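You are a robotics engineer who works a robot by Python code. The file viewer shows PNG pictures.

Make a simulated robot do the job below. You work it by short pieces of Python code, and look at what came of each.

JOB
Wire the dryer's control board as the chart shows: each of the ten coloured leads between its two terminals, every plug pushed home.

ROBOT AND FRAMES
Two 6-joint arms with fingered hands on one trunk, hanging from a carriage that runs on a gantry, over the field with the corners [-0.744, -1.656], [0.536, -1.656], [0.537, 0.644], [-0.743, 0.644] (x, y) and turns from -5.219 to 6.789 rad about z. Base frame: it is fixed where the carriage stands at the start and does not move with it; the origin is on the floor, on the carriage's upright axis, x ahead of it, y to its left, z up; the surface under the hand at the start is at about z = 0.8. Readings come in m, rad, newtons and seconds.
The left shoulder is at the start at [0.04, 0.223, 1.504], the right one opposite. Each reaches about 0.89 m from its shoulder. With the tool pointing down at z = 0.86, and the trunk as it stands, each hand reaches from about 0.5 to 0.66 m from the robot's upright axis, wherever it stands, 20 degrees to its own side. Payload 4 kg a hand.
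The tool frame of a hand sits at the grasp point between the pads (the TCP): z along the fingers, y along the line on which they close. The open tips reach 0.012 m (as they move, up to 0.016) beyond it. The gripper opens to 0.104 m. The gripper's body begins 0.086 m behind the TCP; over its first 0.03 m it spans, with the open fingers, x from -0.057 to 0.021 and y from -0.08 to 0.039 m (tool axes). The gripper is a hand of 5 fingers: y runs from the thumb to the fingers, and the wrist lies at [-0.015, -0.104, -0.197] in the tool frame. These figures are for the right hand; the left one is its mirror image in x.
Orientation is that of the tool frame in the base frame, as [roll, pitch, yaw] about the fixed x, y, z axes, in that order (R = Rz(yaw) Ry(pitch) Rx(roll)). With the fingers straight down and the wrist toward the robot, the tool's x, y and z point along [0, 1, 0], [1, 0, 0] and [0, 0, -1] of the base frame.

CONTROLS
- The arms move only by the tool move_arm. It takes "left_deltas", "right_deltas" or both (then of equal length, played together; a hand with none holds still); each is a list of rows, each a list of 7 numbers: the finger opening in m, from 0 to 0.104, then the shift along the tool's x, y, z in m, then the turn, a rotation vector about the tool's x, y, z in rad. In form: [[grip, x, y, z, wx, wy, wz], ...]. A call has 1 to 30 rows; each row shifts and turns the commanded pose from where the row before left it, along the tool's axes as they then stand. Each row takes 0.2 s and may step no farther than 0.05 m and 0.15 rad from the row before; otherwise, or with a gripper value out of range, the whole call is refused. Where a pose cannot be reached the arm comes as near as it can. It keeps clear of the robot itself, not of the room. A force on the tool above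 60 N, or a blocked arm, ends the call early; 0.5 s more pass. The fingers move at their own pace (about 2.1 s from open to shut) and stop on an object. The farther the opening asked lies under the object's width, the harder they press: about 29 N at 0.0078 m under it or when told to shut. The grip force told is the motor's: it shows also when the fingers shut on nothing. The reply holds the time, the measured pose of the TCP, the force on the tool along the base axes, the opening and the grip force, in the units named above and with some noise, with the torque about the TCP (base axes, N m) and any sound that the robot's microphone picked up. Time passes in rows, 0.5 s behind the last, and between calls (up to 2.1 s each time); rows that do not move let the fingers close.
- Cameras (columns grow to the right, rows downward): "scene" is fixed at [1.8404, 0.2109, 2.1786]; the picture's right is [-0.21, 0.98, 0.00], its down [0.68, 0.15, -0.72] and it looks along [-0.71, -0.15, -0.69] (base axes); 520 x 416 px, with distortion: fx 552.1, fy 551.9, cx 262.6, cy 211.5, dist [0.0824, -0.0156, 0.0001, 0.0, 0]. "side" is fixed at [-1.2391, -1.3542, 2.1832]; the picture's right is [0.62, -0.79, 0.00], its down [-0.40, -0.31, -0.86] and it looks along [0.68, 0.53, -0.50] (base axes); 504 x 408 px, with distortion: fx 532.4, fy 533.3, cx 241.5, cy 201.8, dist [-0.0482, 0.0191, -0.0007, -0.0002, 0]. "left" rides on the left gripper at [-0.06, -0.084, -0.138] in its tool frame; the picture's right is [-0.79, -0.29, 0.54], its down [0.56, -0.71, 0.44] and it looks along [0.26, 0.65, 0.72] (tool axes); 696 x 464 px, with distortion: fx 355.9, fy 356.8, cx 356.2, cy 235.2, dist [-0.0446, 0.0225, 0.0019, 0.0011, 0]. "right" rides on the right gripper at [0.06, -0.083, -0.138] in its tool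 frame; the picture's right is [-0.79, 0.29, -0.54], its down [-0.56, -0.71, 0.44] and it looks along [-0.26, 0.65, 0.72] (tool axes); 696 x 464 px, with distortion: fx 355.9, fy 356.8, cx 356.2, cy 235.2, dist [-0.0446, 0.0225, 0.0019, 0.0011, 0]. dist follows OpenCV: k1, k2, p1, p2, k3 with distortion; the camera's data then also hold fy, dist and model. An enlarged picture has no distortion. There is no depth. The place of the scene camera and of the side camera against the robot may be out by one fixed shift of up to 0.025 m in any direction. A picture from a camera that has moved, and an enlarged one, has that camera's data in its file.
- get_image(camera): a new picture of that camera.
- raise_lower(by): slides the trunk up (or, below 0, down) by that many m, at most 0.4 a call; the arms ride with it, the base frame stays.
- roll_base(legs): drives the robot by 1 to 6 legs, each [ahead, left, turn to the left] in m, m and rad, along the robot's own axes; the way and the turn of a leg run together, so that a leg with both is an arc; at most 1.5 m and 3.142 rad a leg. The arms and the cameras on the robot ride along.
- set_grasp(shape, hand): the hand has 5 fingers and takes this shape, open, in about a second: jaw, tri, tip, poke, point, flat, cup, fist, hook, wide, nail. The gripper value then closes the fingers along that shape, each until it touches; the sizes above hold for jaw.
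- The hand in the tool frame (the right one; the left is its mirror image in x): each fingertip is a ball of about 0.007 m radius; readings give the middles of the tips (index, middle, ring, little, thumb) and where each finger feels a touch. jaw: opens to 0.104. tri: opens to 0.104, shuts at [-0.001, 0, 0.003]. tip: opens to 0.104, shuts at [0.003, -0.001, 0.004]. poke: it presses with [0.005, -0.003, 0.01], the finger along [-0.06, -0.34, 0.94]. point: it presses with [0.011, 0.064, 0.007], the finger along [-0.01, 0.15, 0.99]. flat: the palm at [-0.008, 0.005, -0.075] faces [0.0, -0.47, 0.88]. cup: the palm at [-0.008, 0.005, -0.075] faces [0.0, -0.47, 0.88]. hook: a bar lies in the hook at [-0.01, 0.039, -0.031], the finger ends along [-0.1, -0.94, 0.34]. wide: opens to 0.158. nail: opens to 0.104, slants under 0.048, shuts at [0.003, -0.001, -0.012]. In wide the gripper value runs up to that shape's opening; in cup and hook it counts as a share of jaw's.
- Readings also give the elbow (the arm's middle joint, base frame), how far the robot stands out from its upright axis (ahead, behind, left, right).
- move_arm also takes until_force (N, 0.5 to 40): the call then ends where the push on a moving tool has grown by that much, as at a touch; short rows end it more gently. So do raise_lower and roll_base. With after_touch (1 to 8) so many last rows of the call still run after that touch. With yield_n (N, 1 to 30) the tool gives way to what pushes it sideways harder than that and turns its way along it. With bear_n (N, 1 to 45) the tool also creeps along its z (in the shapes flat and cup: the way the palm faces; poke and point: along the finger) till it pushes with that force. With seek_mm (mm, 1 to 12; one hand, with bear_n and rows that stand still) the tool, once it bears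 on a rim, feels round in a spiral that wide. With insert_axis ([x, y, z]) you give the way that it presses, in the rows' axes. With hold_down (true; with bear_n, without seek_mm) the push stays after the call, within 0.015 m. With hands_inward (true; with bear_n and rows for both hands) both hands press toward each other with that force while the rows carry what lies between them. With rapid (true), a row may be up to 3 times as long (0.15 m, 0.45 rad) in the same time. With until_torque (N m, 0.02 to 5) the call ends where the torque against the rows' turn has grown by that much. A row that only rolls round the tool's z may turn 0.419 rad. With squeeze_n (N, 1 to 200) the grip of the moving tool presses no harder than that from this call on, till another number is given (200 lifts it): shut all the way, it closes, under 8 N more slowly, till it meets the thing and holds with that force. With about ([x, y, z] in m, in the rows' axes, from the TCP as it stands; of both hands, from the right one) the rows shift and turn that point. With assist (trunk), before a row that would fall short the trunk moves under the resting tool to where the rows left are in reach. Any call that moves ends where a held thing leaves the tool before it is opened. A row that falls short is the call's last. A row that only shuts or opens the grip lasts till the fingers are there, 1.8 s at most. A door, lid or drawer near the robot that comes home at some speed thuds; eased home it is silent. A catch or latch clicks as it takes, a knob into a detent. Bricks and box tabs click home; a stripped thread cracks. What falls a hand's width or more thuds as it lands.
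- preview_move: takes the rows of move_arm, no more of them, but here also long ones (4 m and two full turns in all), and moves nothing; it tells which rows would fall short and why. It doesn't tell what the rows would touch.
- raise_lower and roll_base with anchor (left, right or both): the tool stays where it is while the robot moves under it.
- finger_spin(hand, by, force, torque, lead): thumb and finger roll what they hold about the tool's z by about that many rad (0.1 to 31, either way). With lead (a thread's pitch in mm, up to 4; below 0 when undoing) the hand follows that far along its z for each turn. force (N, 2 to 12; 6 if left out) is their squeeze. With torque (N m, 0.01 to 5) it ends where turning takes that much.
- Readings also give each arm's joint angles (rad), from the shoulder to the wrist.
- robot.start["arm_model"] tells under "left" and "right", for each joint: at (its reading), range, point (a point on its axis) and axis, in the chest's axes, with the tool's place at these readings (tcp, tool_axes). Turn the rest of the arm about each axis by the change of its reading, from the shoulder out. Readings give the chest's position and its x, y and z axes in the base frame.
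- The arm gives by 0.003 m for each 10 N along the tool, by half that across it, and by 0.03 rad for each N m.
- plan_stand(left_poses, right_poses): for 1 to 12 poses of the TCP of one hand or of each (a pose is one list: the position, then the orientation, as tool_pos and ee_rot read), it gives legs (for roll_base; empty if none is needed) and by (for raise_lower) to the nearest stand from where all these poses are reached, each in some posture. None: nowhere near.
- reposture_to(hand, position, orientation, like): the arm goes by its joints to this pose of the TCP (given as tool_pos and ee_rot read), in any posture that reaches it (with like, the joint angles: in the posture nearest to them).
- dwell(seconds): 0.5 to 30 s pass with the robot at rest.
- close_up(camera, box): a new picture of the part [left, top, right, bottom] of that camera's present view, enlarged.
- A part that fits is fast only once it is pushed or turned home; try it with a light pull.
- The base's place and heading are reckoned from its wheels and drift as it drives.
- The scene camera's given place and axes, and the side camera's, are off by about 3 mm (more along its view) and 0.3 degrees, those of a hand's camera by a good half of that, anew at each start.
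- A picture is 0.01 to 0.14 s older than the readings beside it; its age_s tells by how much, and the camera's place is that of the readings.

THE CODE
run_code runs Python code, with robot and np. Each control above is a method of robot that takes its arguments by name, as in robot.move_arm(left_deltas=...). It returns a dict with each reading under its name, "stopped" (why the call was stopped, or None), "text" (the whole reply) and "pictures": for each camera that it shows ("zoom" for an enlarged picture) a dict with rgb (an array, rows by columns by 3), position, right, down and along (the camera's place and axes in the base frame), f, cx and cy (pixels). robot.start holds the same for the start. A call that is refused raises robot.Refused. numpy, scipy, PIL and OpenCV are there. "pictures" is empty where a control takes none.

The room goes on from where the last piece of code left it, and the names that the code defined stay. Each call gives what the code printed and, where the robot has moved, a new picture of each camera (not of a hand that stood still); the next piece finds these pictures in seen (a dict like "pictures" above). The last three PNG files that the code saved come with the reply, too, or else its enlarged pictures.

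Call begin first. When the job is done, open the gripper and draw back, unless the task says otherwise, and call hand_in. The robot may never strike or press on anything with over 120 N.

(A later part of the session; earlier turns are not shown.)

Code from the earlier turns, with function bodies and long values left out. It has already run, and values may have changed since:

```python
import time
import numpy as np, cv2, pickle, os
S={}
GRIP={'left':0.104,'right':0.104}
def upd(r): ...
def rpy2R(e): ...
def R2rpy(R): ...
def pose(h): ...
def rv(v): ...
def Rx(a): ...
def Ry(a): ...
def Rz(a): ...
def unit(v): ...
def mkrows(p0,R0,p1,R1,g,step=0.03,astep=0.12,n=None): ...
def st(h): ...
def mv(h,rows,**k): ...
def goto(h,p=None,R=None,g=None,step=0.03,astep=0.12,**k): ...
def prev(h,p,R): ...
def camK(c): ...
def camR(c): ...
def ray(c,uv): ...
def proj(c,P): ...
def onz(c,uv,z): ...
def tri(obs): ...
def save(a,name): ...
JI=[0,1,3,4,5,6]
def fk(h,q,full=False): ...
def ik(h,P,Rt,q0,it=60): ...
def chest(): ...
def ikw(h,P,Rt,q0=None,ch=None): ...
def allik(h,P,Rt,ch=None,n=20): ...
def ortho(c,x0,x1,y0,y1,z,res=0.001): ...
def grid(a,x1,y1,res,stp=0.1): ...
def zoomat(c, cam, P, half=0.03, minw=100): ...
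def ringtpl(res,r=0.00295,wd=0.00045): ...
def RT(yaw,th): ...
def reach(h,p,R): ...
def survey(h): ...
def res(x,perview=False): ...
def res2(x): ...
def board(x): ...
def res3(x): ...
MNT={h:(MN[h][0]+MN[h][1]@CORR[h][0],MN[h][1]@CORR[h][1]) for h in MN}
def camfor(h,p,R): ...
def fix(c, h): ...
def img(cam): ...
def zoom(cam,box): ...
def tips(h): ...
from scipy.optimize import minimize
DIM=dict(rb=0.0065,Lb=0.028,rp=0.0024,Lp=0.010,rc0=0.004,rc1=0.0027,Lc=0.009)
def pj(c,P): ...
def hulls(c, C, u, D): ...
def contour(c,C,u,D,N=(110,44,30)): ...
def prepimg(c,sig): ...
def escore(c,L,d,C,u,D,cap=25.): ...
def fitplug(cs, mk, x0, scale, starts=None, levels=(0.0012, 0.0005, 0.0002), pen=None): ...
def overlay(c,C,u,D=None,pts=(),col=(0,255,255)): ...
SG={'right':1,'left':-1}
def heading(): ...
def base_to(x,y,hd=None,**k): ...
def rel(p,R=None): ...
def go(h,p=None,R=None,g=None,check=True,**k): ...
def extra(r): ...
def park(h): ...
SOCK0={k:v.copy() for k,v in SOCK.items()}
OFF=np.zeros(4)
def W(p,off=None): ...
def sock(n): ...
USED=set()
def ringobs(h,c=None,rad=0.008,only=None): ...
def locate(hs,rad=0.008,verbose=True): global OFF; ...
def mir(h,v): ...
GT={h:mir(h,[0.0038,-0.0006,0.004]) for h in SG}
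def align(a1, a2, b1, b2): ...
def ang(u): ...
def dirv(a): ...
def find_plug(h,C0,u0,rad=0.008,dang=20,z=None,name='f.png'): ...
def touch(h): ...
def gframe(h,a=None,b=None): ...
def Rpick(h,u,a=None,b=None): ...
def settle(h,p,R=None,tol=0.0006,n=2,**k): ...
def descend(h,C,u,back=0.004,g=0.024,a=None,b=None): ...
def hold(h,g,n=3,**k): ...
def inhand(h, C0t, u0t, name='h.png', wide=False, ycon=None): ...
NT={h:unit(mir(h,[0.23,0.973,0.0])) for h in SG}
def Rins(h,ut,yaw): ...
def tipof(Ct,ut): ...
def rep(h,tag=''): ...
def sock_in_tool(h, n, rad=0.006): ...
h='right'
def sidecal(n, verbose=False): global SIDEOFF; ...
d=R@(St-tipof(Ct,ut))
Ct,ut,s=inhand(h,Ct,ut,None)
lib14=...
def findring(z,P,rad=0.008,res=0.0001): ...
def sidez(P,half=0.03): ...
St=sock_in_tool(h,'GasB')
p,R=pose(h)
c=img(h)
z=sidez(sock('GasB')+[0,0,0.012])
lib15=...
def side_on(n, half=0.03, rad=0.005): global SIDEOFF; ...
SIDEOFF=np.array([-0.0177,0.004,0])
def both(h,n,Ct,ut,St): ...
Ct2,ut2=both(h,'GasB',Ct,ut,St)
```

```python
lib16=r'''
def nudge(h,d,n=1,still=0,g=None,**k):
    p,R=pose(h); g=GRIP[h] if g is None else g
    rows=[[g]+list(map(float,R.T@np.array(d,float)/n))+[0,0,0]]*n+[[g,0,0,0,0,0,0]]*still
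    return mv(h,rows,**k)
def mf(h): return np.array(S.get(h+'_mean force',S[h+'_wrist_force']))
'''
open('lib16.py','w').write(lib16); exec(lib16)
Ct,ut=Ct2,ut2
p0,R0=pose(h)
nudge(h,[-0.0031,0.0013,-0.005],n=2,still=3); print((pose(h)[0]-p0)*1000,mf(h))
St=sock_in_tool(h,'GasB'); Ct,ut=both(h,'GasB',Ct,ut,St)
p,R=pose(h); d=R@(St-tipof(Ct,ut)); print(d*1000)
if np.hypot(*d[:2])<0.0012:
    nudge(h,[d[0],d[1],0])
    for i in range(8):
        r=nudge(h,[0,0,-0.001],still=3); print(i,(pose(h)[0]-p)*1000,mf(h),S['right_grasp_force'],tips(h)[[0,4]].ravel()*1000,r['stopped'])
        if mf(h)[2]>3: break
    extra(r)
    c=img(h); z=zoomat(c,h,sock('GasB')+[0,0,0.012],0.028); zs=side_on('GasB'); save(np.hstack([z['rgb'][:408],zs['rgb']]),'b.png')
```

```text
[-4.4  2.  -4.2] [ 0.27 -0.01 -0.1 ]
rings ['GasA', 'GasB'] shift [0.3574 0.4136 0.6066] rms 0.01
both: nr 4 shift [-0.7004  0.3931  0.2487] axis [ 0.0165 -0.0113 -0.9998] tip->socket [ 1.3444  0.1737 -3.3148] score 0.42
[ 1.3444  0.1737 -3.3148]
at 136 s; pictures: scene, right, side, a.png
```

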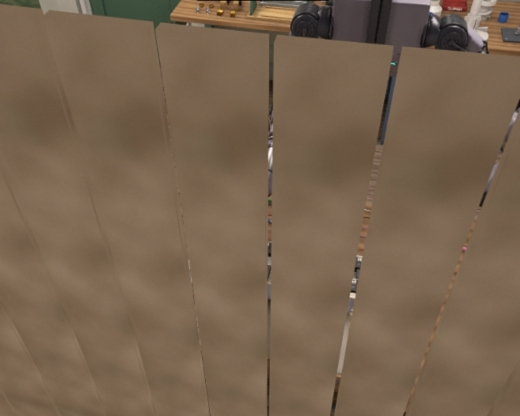

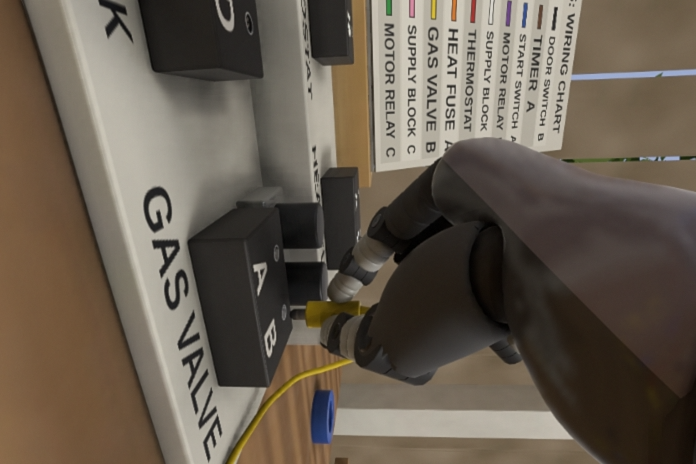

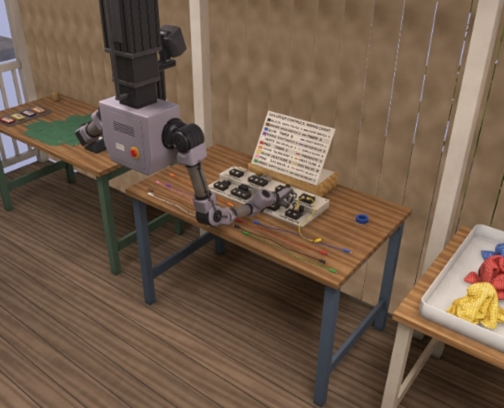

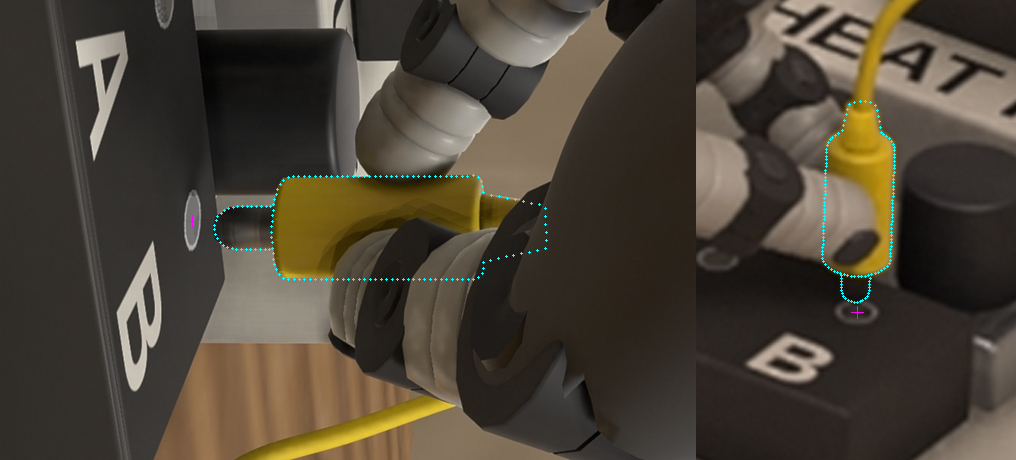

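```python
p,R=pose(h)
nudge(h,[0.0008,0.0001,0],still=1); print((pose(h)[0]-p)*1000)
for i in range(12):
    r=nudge(h,[0,0,-0.001],still=3); print(i,(pose(h)[0]-p)*1000,mf(h),S['right_grasp_force'],tips(h)[[0,4]].ravel()*1000,r['stopped'])
    if mf(h)[2]>3: break
extra(r)
c=img(h); z=zoomat(c,h,sock('GasB')+[0,0,0.012],0.028); zs=side_on('GasB'); save(np.hstack([z['rgb'][:408],zs['rgb']]),'b.png')
```

```text
[ 1.4 -0.2  0. ]
0 [ 1.1 -0.4 -1.2] [-0.15  0.12 -0.29] 6.0 [  6.6   9.2   3.7   0.6 -11.5   2.6] None
1 [ 1.4  0.  -1.8] [ 0.32  0.11 -0.81] 5.9 [  6.6   9.2   3.7   0.6 -11.5   2.6] None
2 [ 1.5  0.  -1.7] [ 0.25 -0.17  0.03] 6.3 [  5.6   8.6   3.8   0.6 -11.5   2.6] None
3 [ 1.2  0.5 -3.7] [-0.31  0.1   0.29] 6.6 [  5.6   8.6   3.8   0.9 -13.2   3.7] None
4 [ 1.3 -0.4 -4.8] [-0.42 -0.02  1.23] 6.4 [  5.6   8.6   3.8   0.9 -13.2   3.7] None
5 [ 0.4  0.7 -4.2] [-0.48  0.64  1.83] 6.9 [  5.6   8.6   3.8  -0.3 -12.2   3.6] None
6 [-0.1 -2.  -7. ] [0.25 0.39 1.9 ] 9.0 [ 5.7  4.3  3.1  0.  -7.2  3.3] stopped in row 4 (right hand): the held thing left the tool; the commanded pose is now the measured one
7 [ 0.  -2.  -6.9] [0.25 0.39 1.9 ] 13.6 [ 5.8  0.7  2.1 -3.5 -3.9  2.5] stopped in row 1 (right hand): the held thing left the tool; the commanded pose is now the measured one
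8 [-0.5 -2.4 -8.8] [-0.15  0.21  0.02] 13.3 [ 5.8  0.7  2.1 -3.5 -3.9  2.5] None
9 [-0.4 -1.  -8.4] [-0.32  0.02 -0.39] 13.9 [ 5.8  0.7  2.1 -3.5 -3.9  2.5] None
10 [  0.4  -1.3 -10.1] [ 0.4   0.01 -0.08] 14.4 [ 5.8  0.7  2.1 -3.5 -3.9  2.5] None
11 [ -1.1  -1.7 -11. ] [-0.2  -0.13 -0.2 ] 13.5 [ 5.8  0.7  2.1 -3.5 -3.9  2.5] None
   | left_mean force: [-0.07, -0.04, 0.17]
   | right_mean force: [-0.2, -0.13, -0.2]
at 149 s; pictures: scene, right, side, b.png
```

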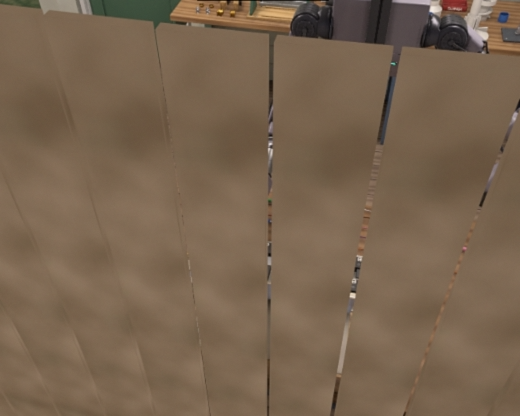

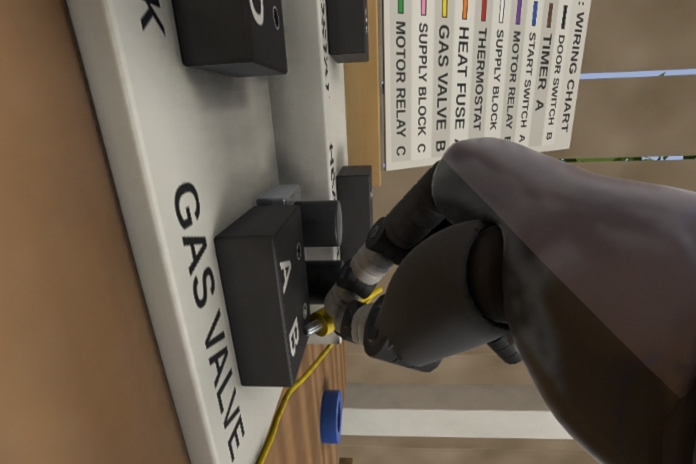

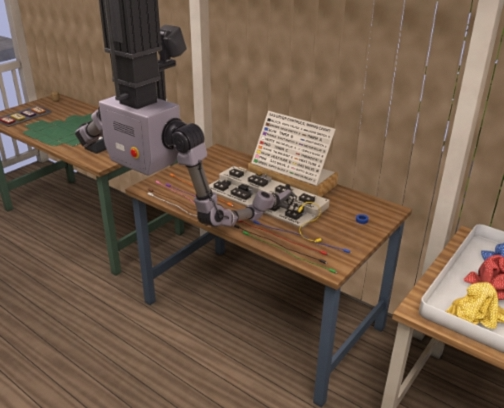

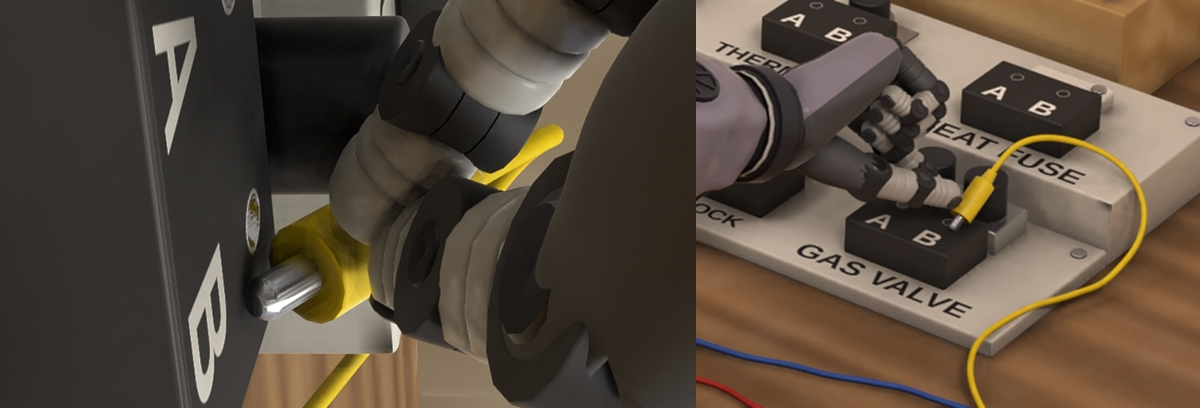

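```python
p,R=pose(h); d_t=gframe(h)[1]; dw=R@d_t; dw[2]=0; dw=unit(dw); print(dw)
goto(h,p-dw*0.02+[0,0,0.008],step=0.005)
goto(h,pose(h)[0]-dw*0.03+[0,0,0.03],g=0.03,step=0.01); hold(h,0.03,4)
c=img(h); zi=zoomat(c,h,sock('GasB')+[0.005,-0.005,0.015],0.035); zs=side_on('GasB'); save(np.hstack([zi['rgb'][:408],zs['rgb']]),'b.png')
```

```text
[ 0.5454 -0.8382  0.    ]
at 152 s; pictures: scene, right, side, b.png
```

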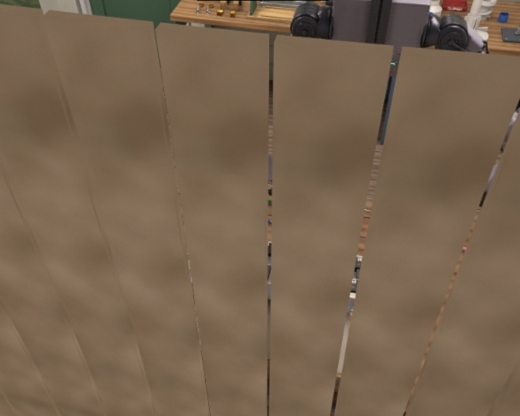

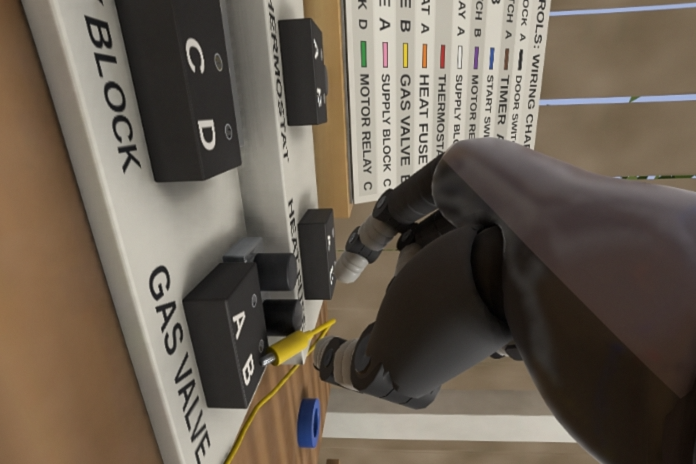

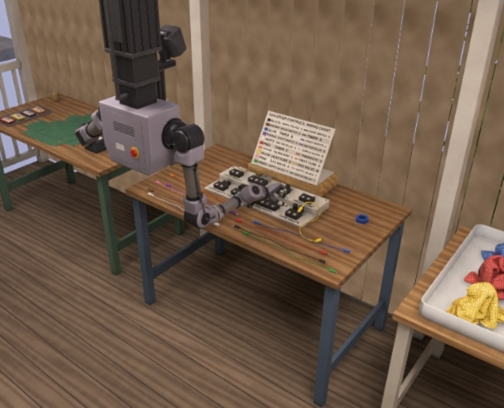

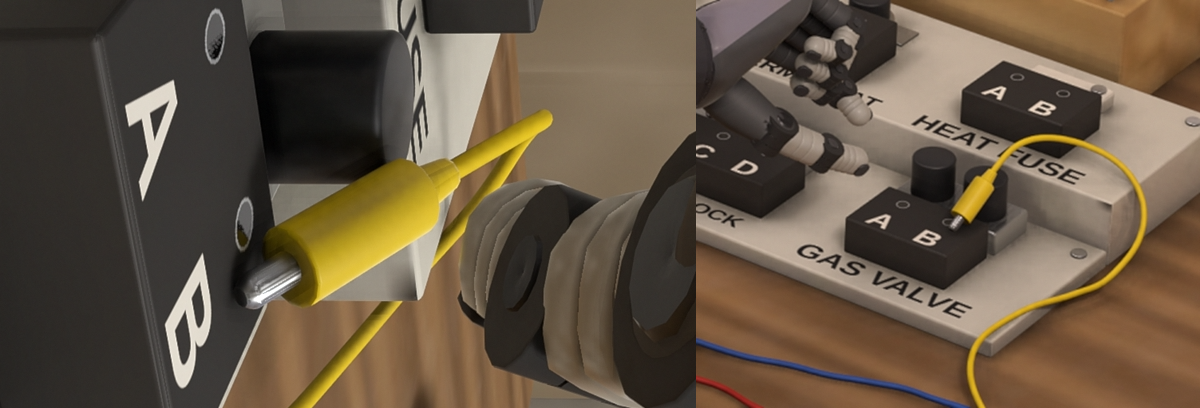

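```python
lib17=r'''
def fit3(cs,C0,u0,rad=0.003,da=0.15,ns=150,levels=(0.0008,0.0004,0.0002)):
    u0=unit(u0); a=unit(np.cross(u0,[0.3,0.5,0.81])); b=np.cross(u0,a)
    mk=lambda x:(C0+x[:3],unit(u0+a*x[3]+b*x[4]),DIM)
    rs=np.random.RandomState(1); starts=[np.zeros(5)]+[np.r_[rs.uniform(-rad,rad,3),rs.uniform(-da,da,2)] for i in range(ns)]
    x,s=fitplug(cs,mk,np.zeros(5),[.001,.001,.001,.05,.05],starts,levels=levels)
    C,u,_=mk(x); return C,u,s
def sview(zs,C,u,pts=(),k=3,w=320,hh=460):
    uv=proj(zs,C).astype(int); a=overlay(dict(zs,rgb=cv2.resize(zs['rgb'],None,fx=k,fy=k,interpolation=cv2.INTER_CUBIC),f=zs['f']*k,cx=zs['cx']*k+(k-1)/2,cy=zs['cy']*k+(k-1)/2),C if u is not None else None,u,pts=pts)
    a=np.pad(a,((hh,hh),(w,w),(0,0))); return a[uv[1]*k+hh//2:,uv[0]*k+w//2:][:hh,:w]
'''
open('lib17.py','w').write(lib17); exec(lib17)
locate([h]); zs=side_on('GasB')
T,e=tri([(zi,(250,296)),(zs,(953-696,227))]); B,e2=tri([(zi,(455,172)),(zs,(997-696,168))]); print(T,e,B,e2,np.linalg.norm(T-B))
u=unit(T-B); C,u,s=fit3([zi,zs],T-u*0.0205,u); print(C,u,s)
save(np.hstack([overlay(zi,C,u),sview(zs,C,u)]),'a.png')
print('coilA top',tri([(zi,(402,105)),(zs,(934-696,158))]))
print('coilB',onz(zs,(985-696,176),0.857))
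```

```text
locate 7 OFF mm/mrad [-0.9721 -0.1162  0.0244 -0.8457] rms 0.05
[ 0.6387 -0.2048  0.8393] [0.0001 0.0001] [ 0.6761 -0.2094  0.8628] [0.0003 0.0003] 0.044374113556264465
[ 0.6563 -0.2063  0.8503] [-0.8327  0.0826 -0.5476] 0.5664167404174805
coilA top (array([ 0.6541, -0.18  ,  0.8647]), array([0.0041, 0.0041]))
coilB [ 0.6732 -0.2034  0.857 ]
at 152 s; pictures: a.png
```

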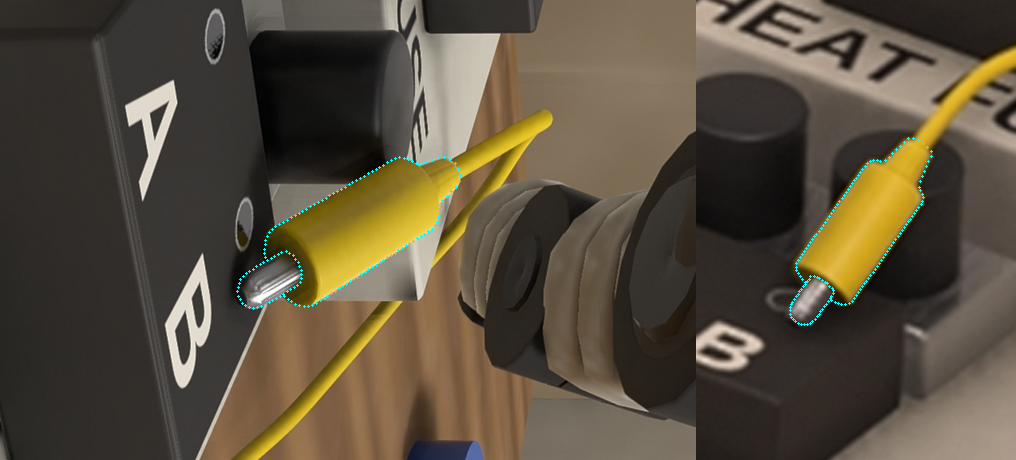

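```python
lib18=r'''
def qcost(h,q):
    return (max(0,0.08-q[1])*8)**2+(max(0,q[1]-0.9)*2)**2+(max(0,0.8-q[3])*4)**2+(max(0,q[3]-2.1)*4)**2+(max(0,q[5]+0.5)*4)**2+(max(0,-1.6-q[5])*4)**2+(max(0,abs(q[4])-1.7)*2)**2+(max(0,abs(q[6])-1.9)*2)**2+0.15*((q[1]-0.3)**2+(q[3]-1.55)**2+(q[5]+0.95)**2+0.2*q[4]**2+0.1*q[6]**2)+(max(0,-0.45-q[0])*3)**2
def standcost(poses,x,y,hd,z=None):
    ch=(np.array([x,y,z or chest()[0][2]]),Rz(hd)); tot=0; qs=[]
    for h,p,R in poses:
        c,C=ch; q,ok=ik(h,C.T@(p-c),C.T@R,[0.1,0.3,0,1.5,0,-1,0],it=25)
        if not ok:
            tot+=5+30*np.linalg.norm(fk(h,q)[0]-C.T@(p-c))
        tot+=qcost(h,q); qs.append(q)
    return tot,qs
def plan(poses,hds=(0,),idle=True,verbose=True,wmove=0.3):
    best=None; c0=chest()[0]; h0=heading()
    hs=set(h for h,_,_ in poses)
    for hd in hds:
        G=np.mean([(p+R@mir(h,[-0.015,-0.104,-0.197])-Rz(hd)@[0.40,-SG[h]*0.27,0])[:2] for h,p,R in poses],0)
        def f(v):
            x,y=v; pen=(max(0,x-0.42)*30)**2+(max(0,y-0.62)*30)**2
            for o in SG:
                if o not in hs and idle:   # parked hand stays off the chart and the wall
                    w=np.array([x,y,0])+Rz(hd)@[0.52,-SG[o]*0.33,0]; pen+=(max(0,w[0]-(0.80 if -0.3<w[1]<0.45 else 0.9))*30)**2
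            return standcost(poses,x,y,hd)[0]+pen+wmove*((x-c0[0])**2+(y-c0[1])**2)+0.1*(hd/45)**2
        r=minimize(f,G,method='Nelder-Mead',options=dict(initial_simplex=[G,G+[0.05,0],G+[0,0.05]],xatol=0.008,fatol=0.005,maxfev=45))
        if best is None or r.fun<best[0]: best=(r.fun,r.x[0],r.x[1],hd)
    if verbose:
        print('stand',np.round(best,3))
        for q in standcost(poses,*best[1:])[1]: print('    q',q[JI].round(2))
    return best[1:]
def gin(h,a):
    a=np.radians(a); n=NT[h]; ez=np.array([0,0,1.]); ex=unit(SG[h]*np.cross(n,ez)); return unit(ex*np.cos(a)+ez*np.sin(a))
'''
open('lib18.py','w').write(lib18); exec(lib18)
ut=gin(h,50); print(ut)
nw=unit(np.cross(u,[0,0,1])); print(nw)
Rg=align(ut,NT[h],u,nw); Pg=C-u*0.001-Rg@GT[h]; print(Pg,Rg[:,2])
Ri=Rins(h,ut,40); Pi=sock('GasB')+[0,0,0.025]
t0=time.time(); stand=plan([(h,Pg,Rg),(h,Pi,Ri)],hds=(0,20,40)); print(time.time()-t0)
```

```text
[ 0.6255 -0.1479  0.766 ]
[ 0.0987  0.9951 -0.    ]
[ 0.6619 -0.2072  0.8535] [-0.2876  0.0285 -0.9573]
stand [ 0.193  0.105  0.021 20.   ]
    q [ 0.26  0.59  1.35  1.2  -1.53 -0.91]
    q [-0.26  0.1   1.77 -0.6  -0.67  0.02]
0.9661147594451904
at 152 s; pictures: none, as the robot has not moved
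```

```python
goto(h,pose(h)[0]+[-0.02,0.02,0.07])
base_to(*stand)
go(h,pose(h)[0]+[0,0,0.02])
go(h,Pg+[0.01,0,0.07],Rg,g=0.026)
old=OFF.copy(); locate([h]); C=C+(OFF-old)[:3]
go(h,Pg+(OFF-old)[:3]+[0.008,0,0.035],Rg)
locate([h]); c=img(h); zi=zoomat(c,h,C,0.035); zs=side_on('GasB')
C,u,s=fit3([zi,zs],C,u,rad=0.002,da=0.05); print(C,u,s)
save(np.hstack([overlay(zi,C,u),sview(zs,C,u)]),'a.png')
```

```text
locate 16 OFF mm/mrad [ 0.6981 -0.7855  0.0251 -1.0119] rms 0.07
locate 12 OFF mm/mrad [ 0.0496 -0.5363  0.0966  0.9758] rms 0.04
[ 0.6576 -0.2069  0.8505] [-0.8379  0.0765 -0.5404] 0.5928080081939697
at 160 s; pictures: scene, right, left, side, a.png
```

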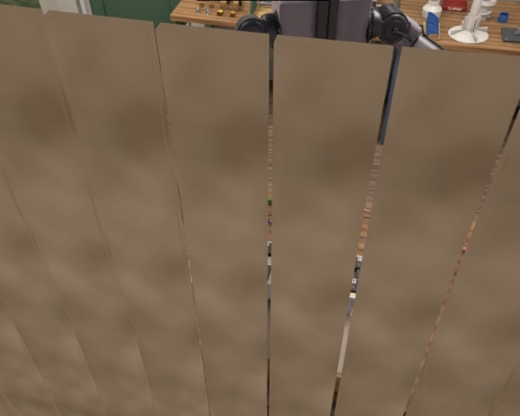

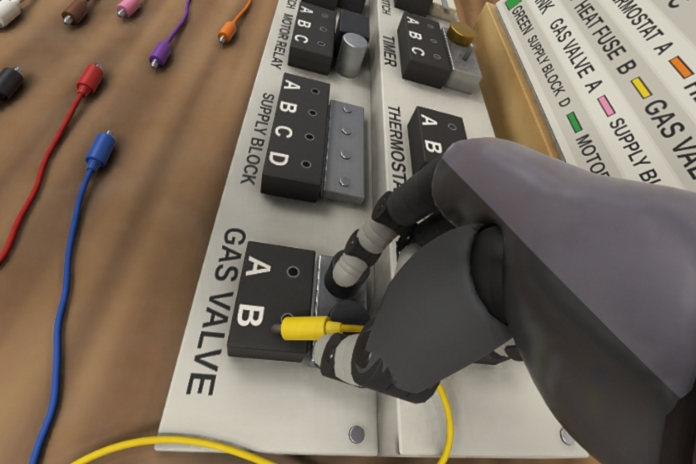

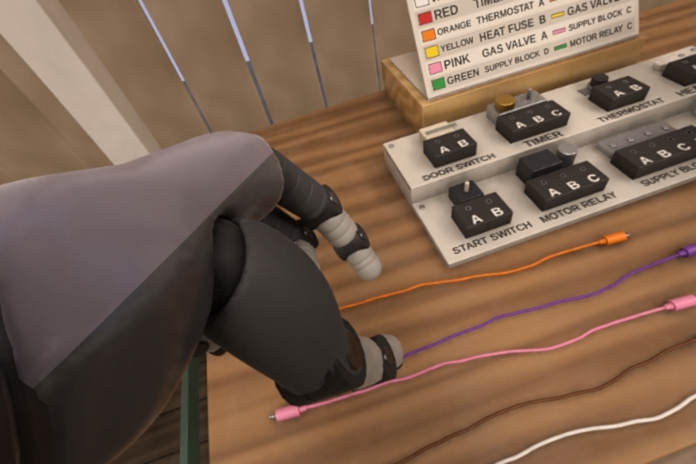

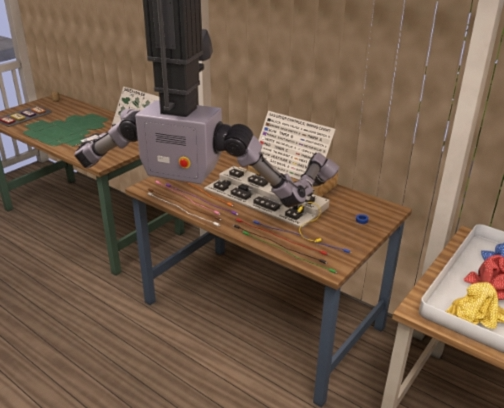

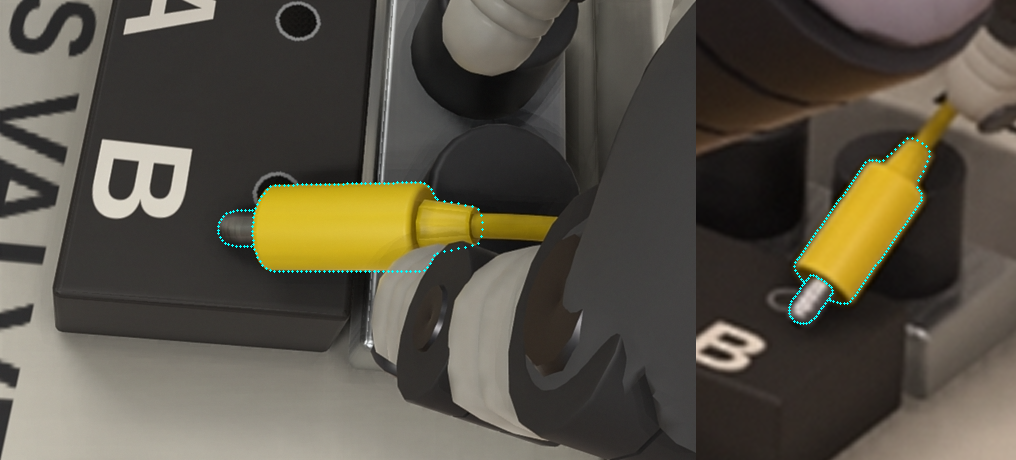

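```python
nw=unit(np.cross(u,[0,0,1])); Rg=align(ut,NT[h],u,nw); dn=np.cross(u,nw); dn*=np.sign(-dn[2])
Pg=C-u*0.002+dn*0.0005-Rg@GT[h]
goto(h,Pg-dn*0.012,Rg,g=0.024,step=0.01); settle(h,Pg-dn*0.012,Rg)
r=goto(h,Pg,Rg,step=0.002,until_force=2.5); settle(h,Pg,Rg); rep(h,'down'); print((pose(h)[0]-Pg)*1000)
r=hold(h,0.0,4,squeeze_n=8); rep(h,'shut')
p,R=pose(h); Ct,ut2=R.T@(C-p),R.T@u; print(Ct*1000,ut2)
r=goto(h,p+[-0.003,0,0.012],step=0.004); rep(h,'lift')
for sq in (12,16):
    r=hold(h,0.0,4,squeeze_n=sq); rep(h,'sq %d'%sq)
    if r['stopped']: break
Ct,ut2,s=inhand(h,Ct,ut2,'a.png')
p,R=pose(h); c=img(h); zi=zoomat(c,h,p,0.03); zs=side_on('GasB')
C2,u2,s=fit3([zi,zs],p+R@Ct,R@ut2,rad=0.002,da=0.08); print(R.T@(C2-p)*1000,R.T@u2,s)
save(np.hstack([overlay(zi,C2,u2),sview(zs,C2,u2)]),'a.png')
```

```text
down t 165.2 w 0.024 gf 0.0 F [-0.3, -0.6, -0.6] tips [  6.8  17.6   4.2  -0.2 -20.9   3. ] touch None 
[ 0.8959  0.1625 -1.4812]
shut t 167.4 w 0.0077 gf 8.0 F [-0.6, -0.1, -0.8] tips [ 5.7 10.5  3.7 -1.9 -9.8  3.6] touch [[0.004, 0.0053, 0.0032], -, -, -, [0.0011, -0.0059, 0.0023]] 
[ 6.6116 -1.5774  4.2953] [ 0.6246 -0.1419  0.7679]
lift t 168.6 w 0.0077 gf 8.5 F [-0.7, 0.1, 0.1] tips [ 5.7 10.5  3.7 -1.9 -9.8  3.6] touch [[0.0048, 0.0051, 0.0026], -, -, -, [0.0011, -0.0064, 0.0024]] 
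sq 12 t 169.9 w 0.0076 gf 5.6 F [0.5, -0.4, -1.3] tips [ 6.9 11.5  4.  -1.9 -9.8  3.6] touch [[0.0064, 0.0066, 0.0032], -, -, -, [0.0009, -0.0046, 0.0018]] 
sq 16 t 170.8 w 0.0057 gf 7.2 F [0.6, -0.1, 0.1] tips [ 6.1 10.   4.7 -1.9 -9.8  3.6] touch [[0.0062, 0.0053, 0.003], -, -, -, [0.0006, -0.0049, 0.0023]] 
inhand C [ 7.1064 -1.4029  4.9044] u [ 0.5649 -0.2893  0.7727] tilt 53.8 pinch back 3.8, axis off n 0.6, across 3.6 score 0.52
[ 6.5599 -1.1189  5.7295] [ 0.5699 -0.2984  0.7656] 0.5515115261077881
at 171 s; pictures: scene, right, side, a.png
```

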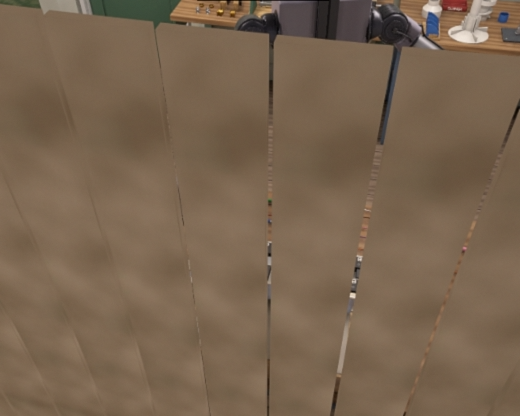

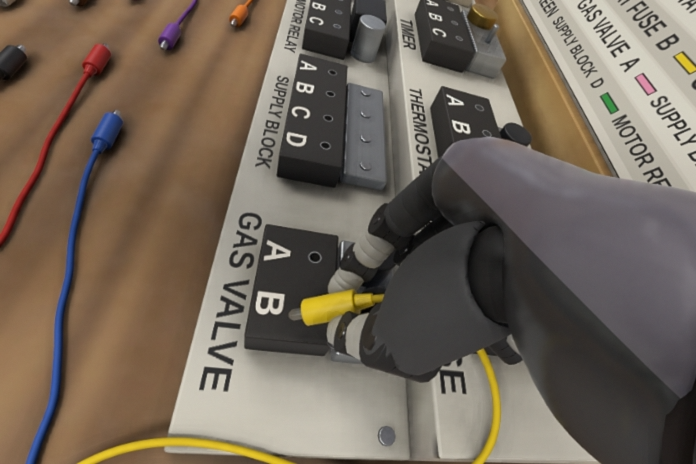

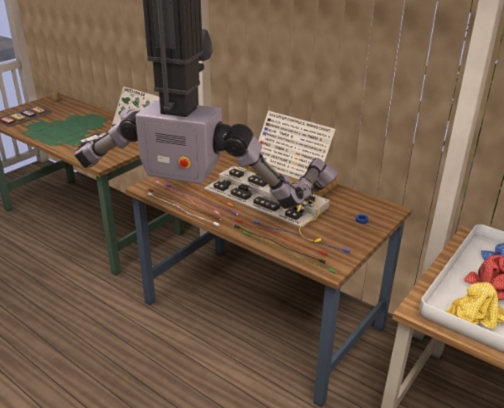

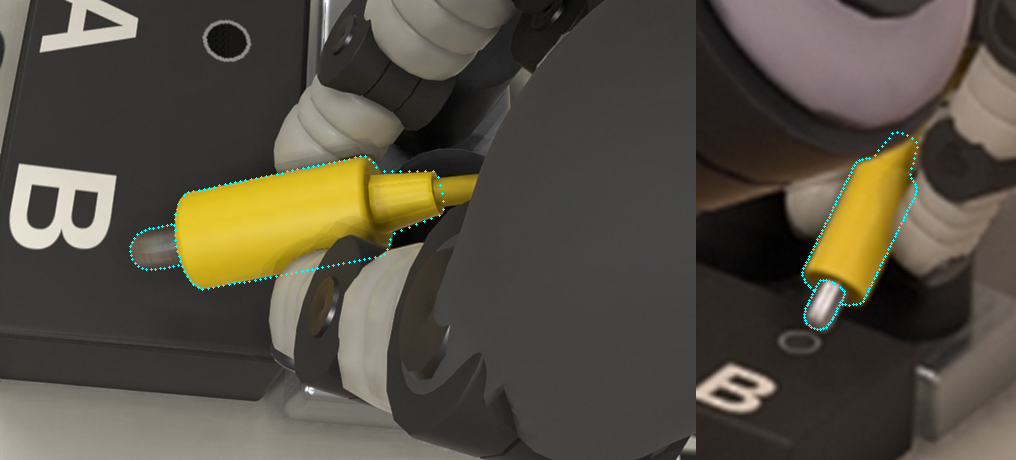

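```python
lib19=r'''
def both(h,n,Ct,ut,St,name='a.png',side=True,wide=1):
    p,R=pose(h); c=img(h); zi=zoomat(c,h,p+R@Ct+[0,0,-0.007],0.03)
    sh=sock(n)-(p+R@St); Rc=R@MNT[h][1]
    zi.update(position=p+R@MNT[h][0]+sh,right=Rc[:,0],down=Rc[:,1],along=Rc[:,2])
    zs=side_on(n)
    C,u,s=fit3([zi,zs] if side else [zi],p+R@Ct+sh,R@ut,rad=0.0012*wide,da=0.06*wide,ns=40*wide,levels=(0.0005,0.0003,0.0002))
    d=sock(n)-tipof(C,u)
    print('both: axis',u.round(3),'tip->socket',(d*1000).round(2),'score %.2f'%s)
    if name: save(np.hstack([overlay(zi,C,u,pts=[sock(n)]),sview(zs,C,u,pts=[sock(n)])]),name)
    return R.T@(C-p-sh),R.T@u,d
'''
open('lib19.py','w').write(lib19); exec(lib19)
Ct,ut=R.T@(C2-p),R.T@u2
goto(h,p+[-0.005,0,0.03])
Ri=Rins(h,ut,40); tgt=sock('GasB')+[0,0,0.03]-Ri@tipof(Ct,ut)
go(h,tgt,Ri,astep=0.08); rep(h); print(S['right_joint angles'])
St=sock_in_tool(h,'GasB'); Ct,ut,d=both(h,'GasB',Ct,ut,St,wide=3)
p,R=pose(h); Ri=Rins(h,ut,40); goto(h,p+R@St+[0,0,0.006]-Ri@tipof(Ct,ut),Ri,step=0.008)
for i in range(4):
    St=sock_in_tool(h,'GasB'); Ct,ut,d=both(h,'GasB',Ct,ut,St)
    if np.hypot(*d[:2])<0.0005: break
    nudge(h,[d[0]*0.8,d[1]*0.8,min(0,d[2]+0.003)*0.7],still=1)
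rep(h)
```

```text
t 175.5 w 0.0075 gf 7.6 F [-0.2, -0.4, 0.3] tips [ 6.1 10.   4.7 -1.9 -9.8  3.6] touch [[0.0062, 0.006, 0.0022], -, -, -, [0.0013, -0.0062, 0.002]] 
[-0.321, 0.14, 0.0, 1.868, -0.616, -0.593, 0.171]
rings ['ThermoA', 'ThermoB', 'FuseA', 'FuseB', 'GasA', 'GasB'] shift [-0.163   0.677  -0.1977] rms 0.01
both: axis [-0.008  0.05  -0.999] tip->socket [  1.57  -3.09 -29.94] score 0.42
rings ['ThermoB', 'FuseA', 'GasA', 'GasB'] shift [0.5006 1.2687 0.2675] rms 0.01
both: axis [ 0.024 -0.003 -1.   ] tip->socket [-1.89  1.14 -5.64] score 0.42
rings ['ThermoB', 'FuseA', 'GasA', 'GasB'] shift [-0.9149  1.2585  0.0082] rms 0.02
both: axis [ 0.023 -0.004 -1.   ] tip->socket [-0.67  0.44 -4.41] score 0.43
rings ['ThermoB', 'FuseA', 'GasA', 'GasB'] shift [0.0774 0.4633 0.211 ] rms 0.01
both: axis [-0.007 -0.051 -0.999] tip->socket [ 1.29  2.08 -3.31] score 0.43
rings ['ThermoA', 'ThermoB', 'FuseA', 'GasA', 'GasB'] shift [-0.1848  0.5926  0.539 ] rms 0.03
both: axis [-0.02  -0.05  -0.999] tip->socket [ 0.72  0.74 -2.27] score 0.44
 t 179.3 w 0.0048 gf 7.5 F [0.1, 0.3, 0.3] tips [ 6.1 10.   4.7 -1.7 -9.9  2.7] touch [[0.0061, 0.0065, 0.0032], -, -, -, [0.0015, -0.0047, 0.0025]]
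at 179 s; pictures: scene, right, side, a.png
```

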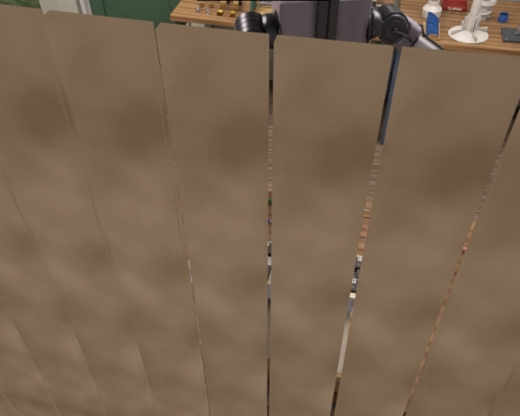

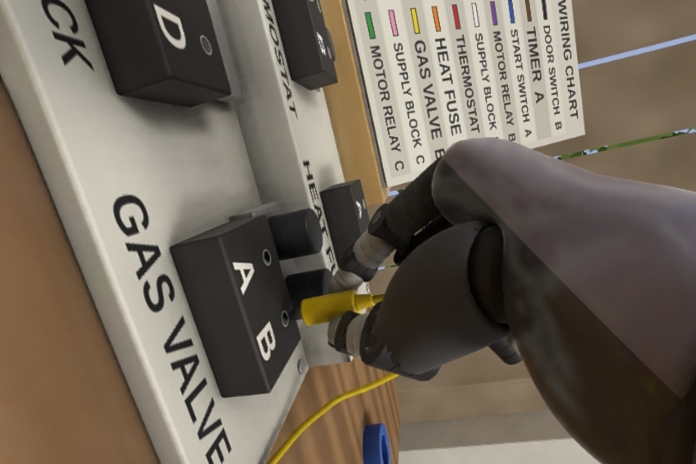

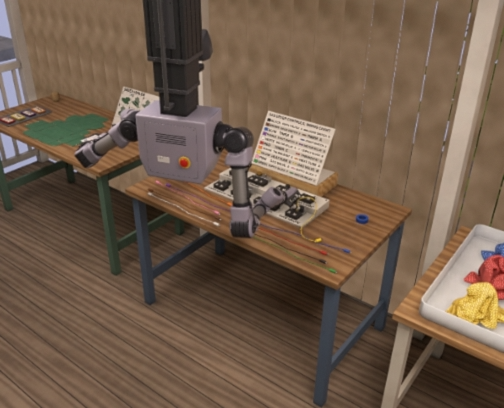

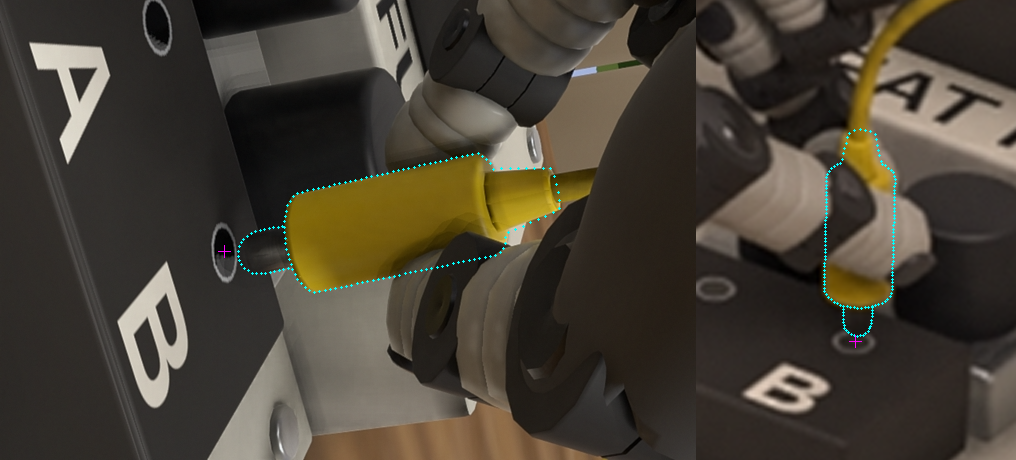

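```python
p0,R0=pose(h); tl=[]
for i in range(9):
    r=nudge(h,[0,0,-0.001],still=3); print(i,(pose(h)[0]-p0)*1000,mf(h),S['right_grasp_force'],S['right_gripper_width'],r['stopped'])
    c=img(h); z=zoomat(c,h,sock('GasB')+[0,0,0.006],0.012,minw=60); tl.append(cv2.resize(z['rgb'],None,fx=0.45,fy=0.45,interpolation=cv2.INTER_AREA))
    if np.linalg.norm(mf(h))>1.1 or r['stopped']: break
extra(r)
while len(tl)%3: tl.append(tl[0]*0)
save(np.vstack([np.hstack(tl[i:i+3]) for i in range(0,len(tl),3)]),'b.png')
p,R=pose(h); St=R.T@(sock('GasB')-p); Ct,ut,d=both(h,'GasB',Ct,ut,St)
```

```text
0 [-1.7 -0.3 -0.2] [ 0.03 -0.06 -0.02] 7.4 0.0048 None
1 [-3.  -0.9 -0.3] [ 0.13  0.09 -0.05] 7.4 0.0048 None
2 [-2.7 -0.6 -1.1] [-0.04 -0.2  -0.1 ] 7.6 0.0048 None
3 [-1.8  0.  -1.4] [ 0.02 -0.59  0.84] 8.2 0.0049 None
4 [-0.8 -1.1 -2.8] [-0.59 -0.77  1.66] 7.0 0.0049 None
   | left_mean force: [-0.08, -0.02, -0.01]
   | right_mean force: [-0.59, -0.77, 1.66]
   | right_touch: [[0.0058, 0.0066, 0.0028], -, -, -, [0.0011, -0.0049, 0.0028]]
both: axis [-0.019 -0.053 -0.998] tip->socket [ 0.01 -0.32  1.32] score 0.45
at 184 s; pictures: scene, right, side, b.png, a.png
```

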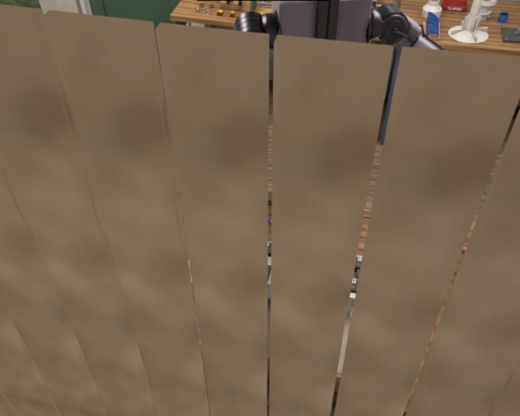

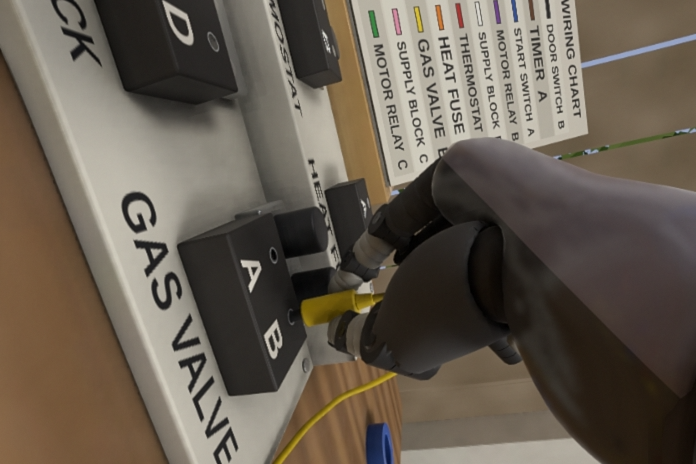

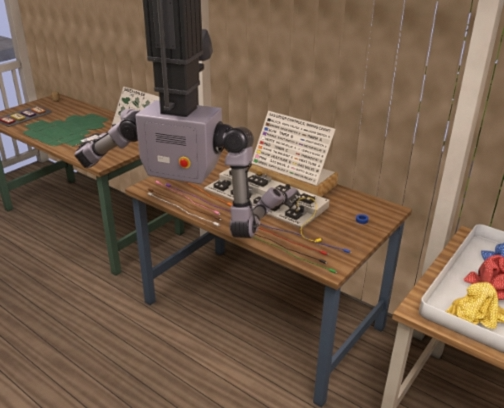

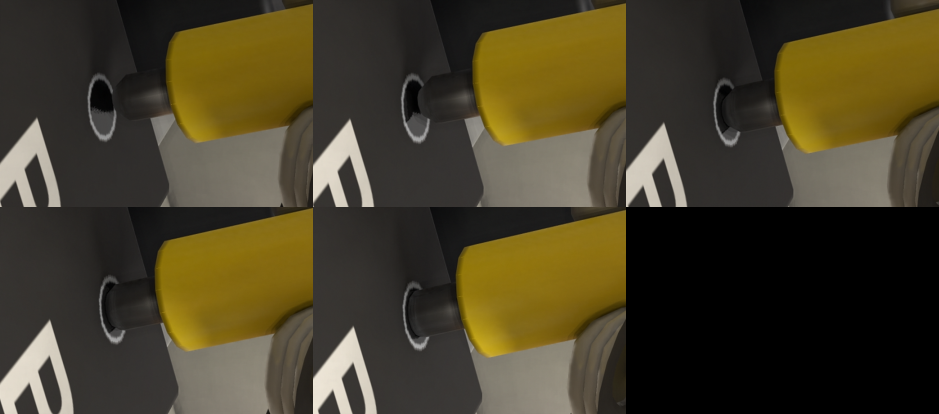

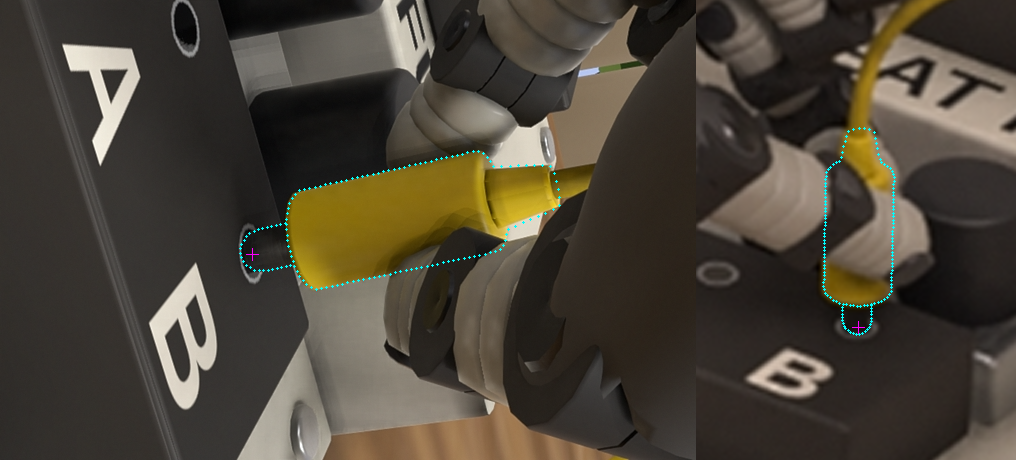

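```python
tl=[]; F=mf(h); tot=np.zeros(3)
for i in range(9):
    dl=np.clip(F[:2]*0.0008,-0.0008,0.0008); dz=-0.0008 if F[2]<1.5 or np.hypot(*F[:2])<0.45 else 0
    tot+=[dl[0],dl[1],dz]
    r=nudge(h,[dl[0],dl[1],dz],still=5); F=mf(h); print(i,tot*1000,(pose(h)[0]-p0)*1000,F,S['right_grasp_force'],S['right_gripper_width'],r['stopped'])
    c=img(h); z=zoomat(c,h,sock('GasB')+[0,0,0.006],0.012,minw=60); tl.append(cv2.resize(z['rgb'],None,fx=0.45,fy=0.45,interpolation=cv2.INTER_AREA))
    if F[2]>2.6 or r['stopped']: break
extra(r)
while len(tl)%3: tl.append(tl[0]*0)
save(np.vstack([np.hstack(tl[i:i+3]) for i in range(0,len(tl),3)]),'b.png')
p,R=pose(h); St=R.T@(sock('GasB')-p); Ct,ut,d=both(h,'GasB',Ct,ut,St)
```

```text
0 [-0.472 -0.616  0.   ] [-2.3 -0.5 -2.5] [0.32 0.08 0.76] 7.3 0.0068 None
1 [-0.216 -0.552 -0.8  ] [-2.1 -1.2 -2.4] [0.16 0.26 1.43] 6.9 0.0072 None
2 [-0.088 -0.344 -1.6  ] [-1.6  1.  -4. ] [0.2  0.28 1.69] 14.4 0.0056 None
3 [ 0.072 -0.12  -2.4  ] [-2.   1.3 -4.5] [1.47 0.96 1.51] 16.2 0.0055 None
4 [ 0.872  0.648 -2.4  ] [-1.6  0.5 -5.3] [1.22 1.42 1.92] 16.1 0.0055 None
5 [ 1.672  1.448 -2.4  ] [ 0.1  1.3 -4.6] [0.61 1.06 0.87] 16.0 0.0055 None
6 [ 2.16   2.248 -3.2  ] [ 0.5  1.7 -5. ] [0.96 0.92 1.95] 16.2 0.0055 None
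7 [ 2.928  2.984 -3.2  ] [ 0.2  4.  -6.4] [0.48 0.67 2.06] 16.0 0.0055 None
8 [ 3.312  3.52  -3.2  ] [ 0.2  4.  -6.4] [0.48 0.66 1.3 ] 16.4 0.0055 None
   | left_mean force: [-0.24, 0.0, 0.27]
   | right_mean force: [0.48, 0.66, 1.3]
   | right_touch: [[0.0051, 0.0058, 0.0038], -, -, -, [-0.0019, -0.0033, 0.0011]]
both: axis [-0.074 -0.23  -0.97 ] tip->socket [-0.62 -0.37  2.41] score 0.44
at 196 s; pictures: scene, right, side, b.png, a.png
```

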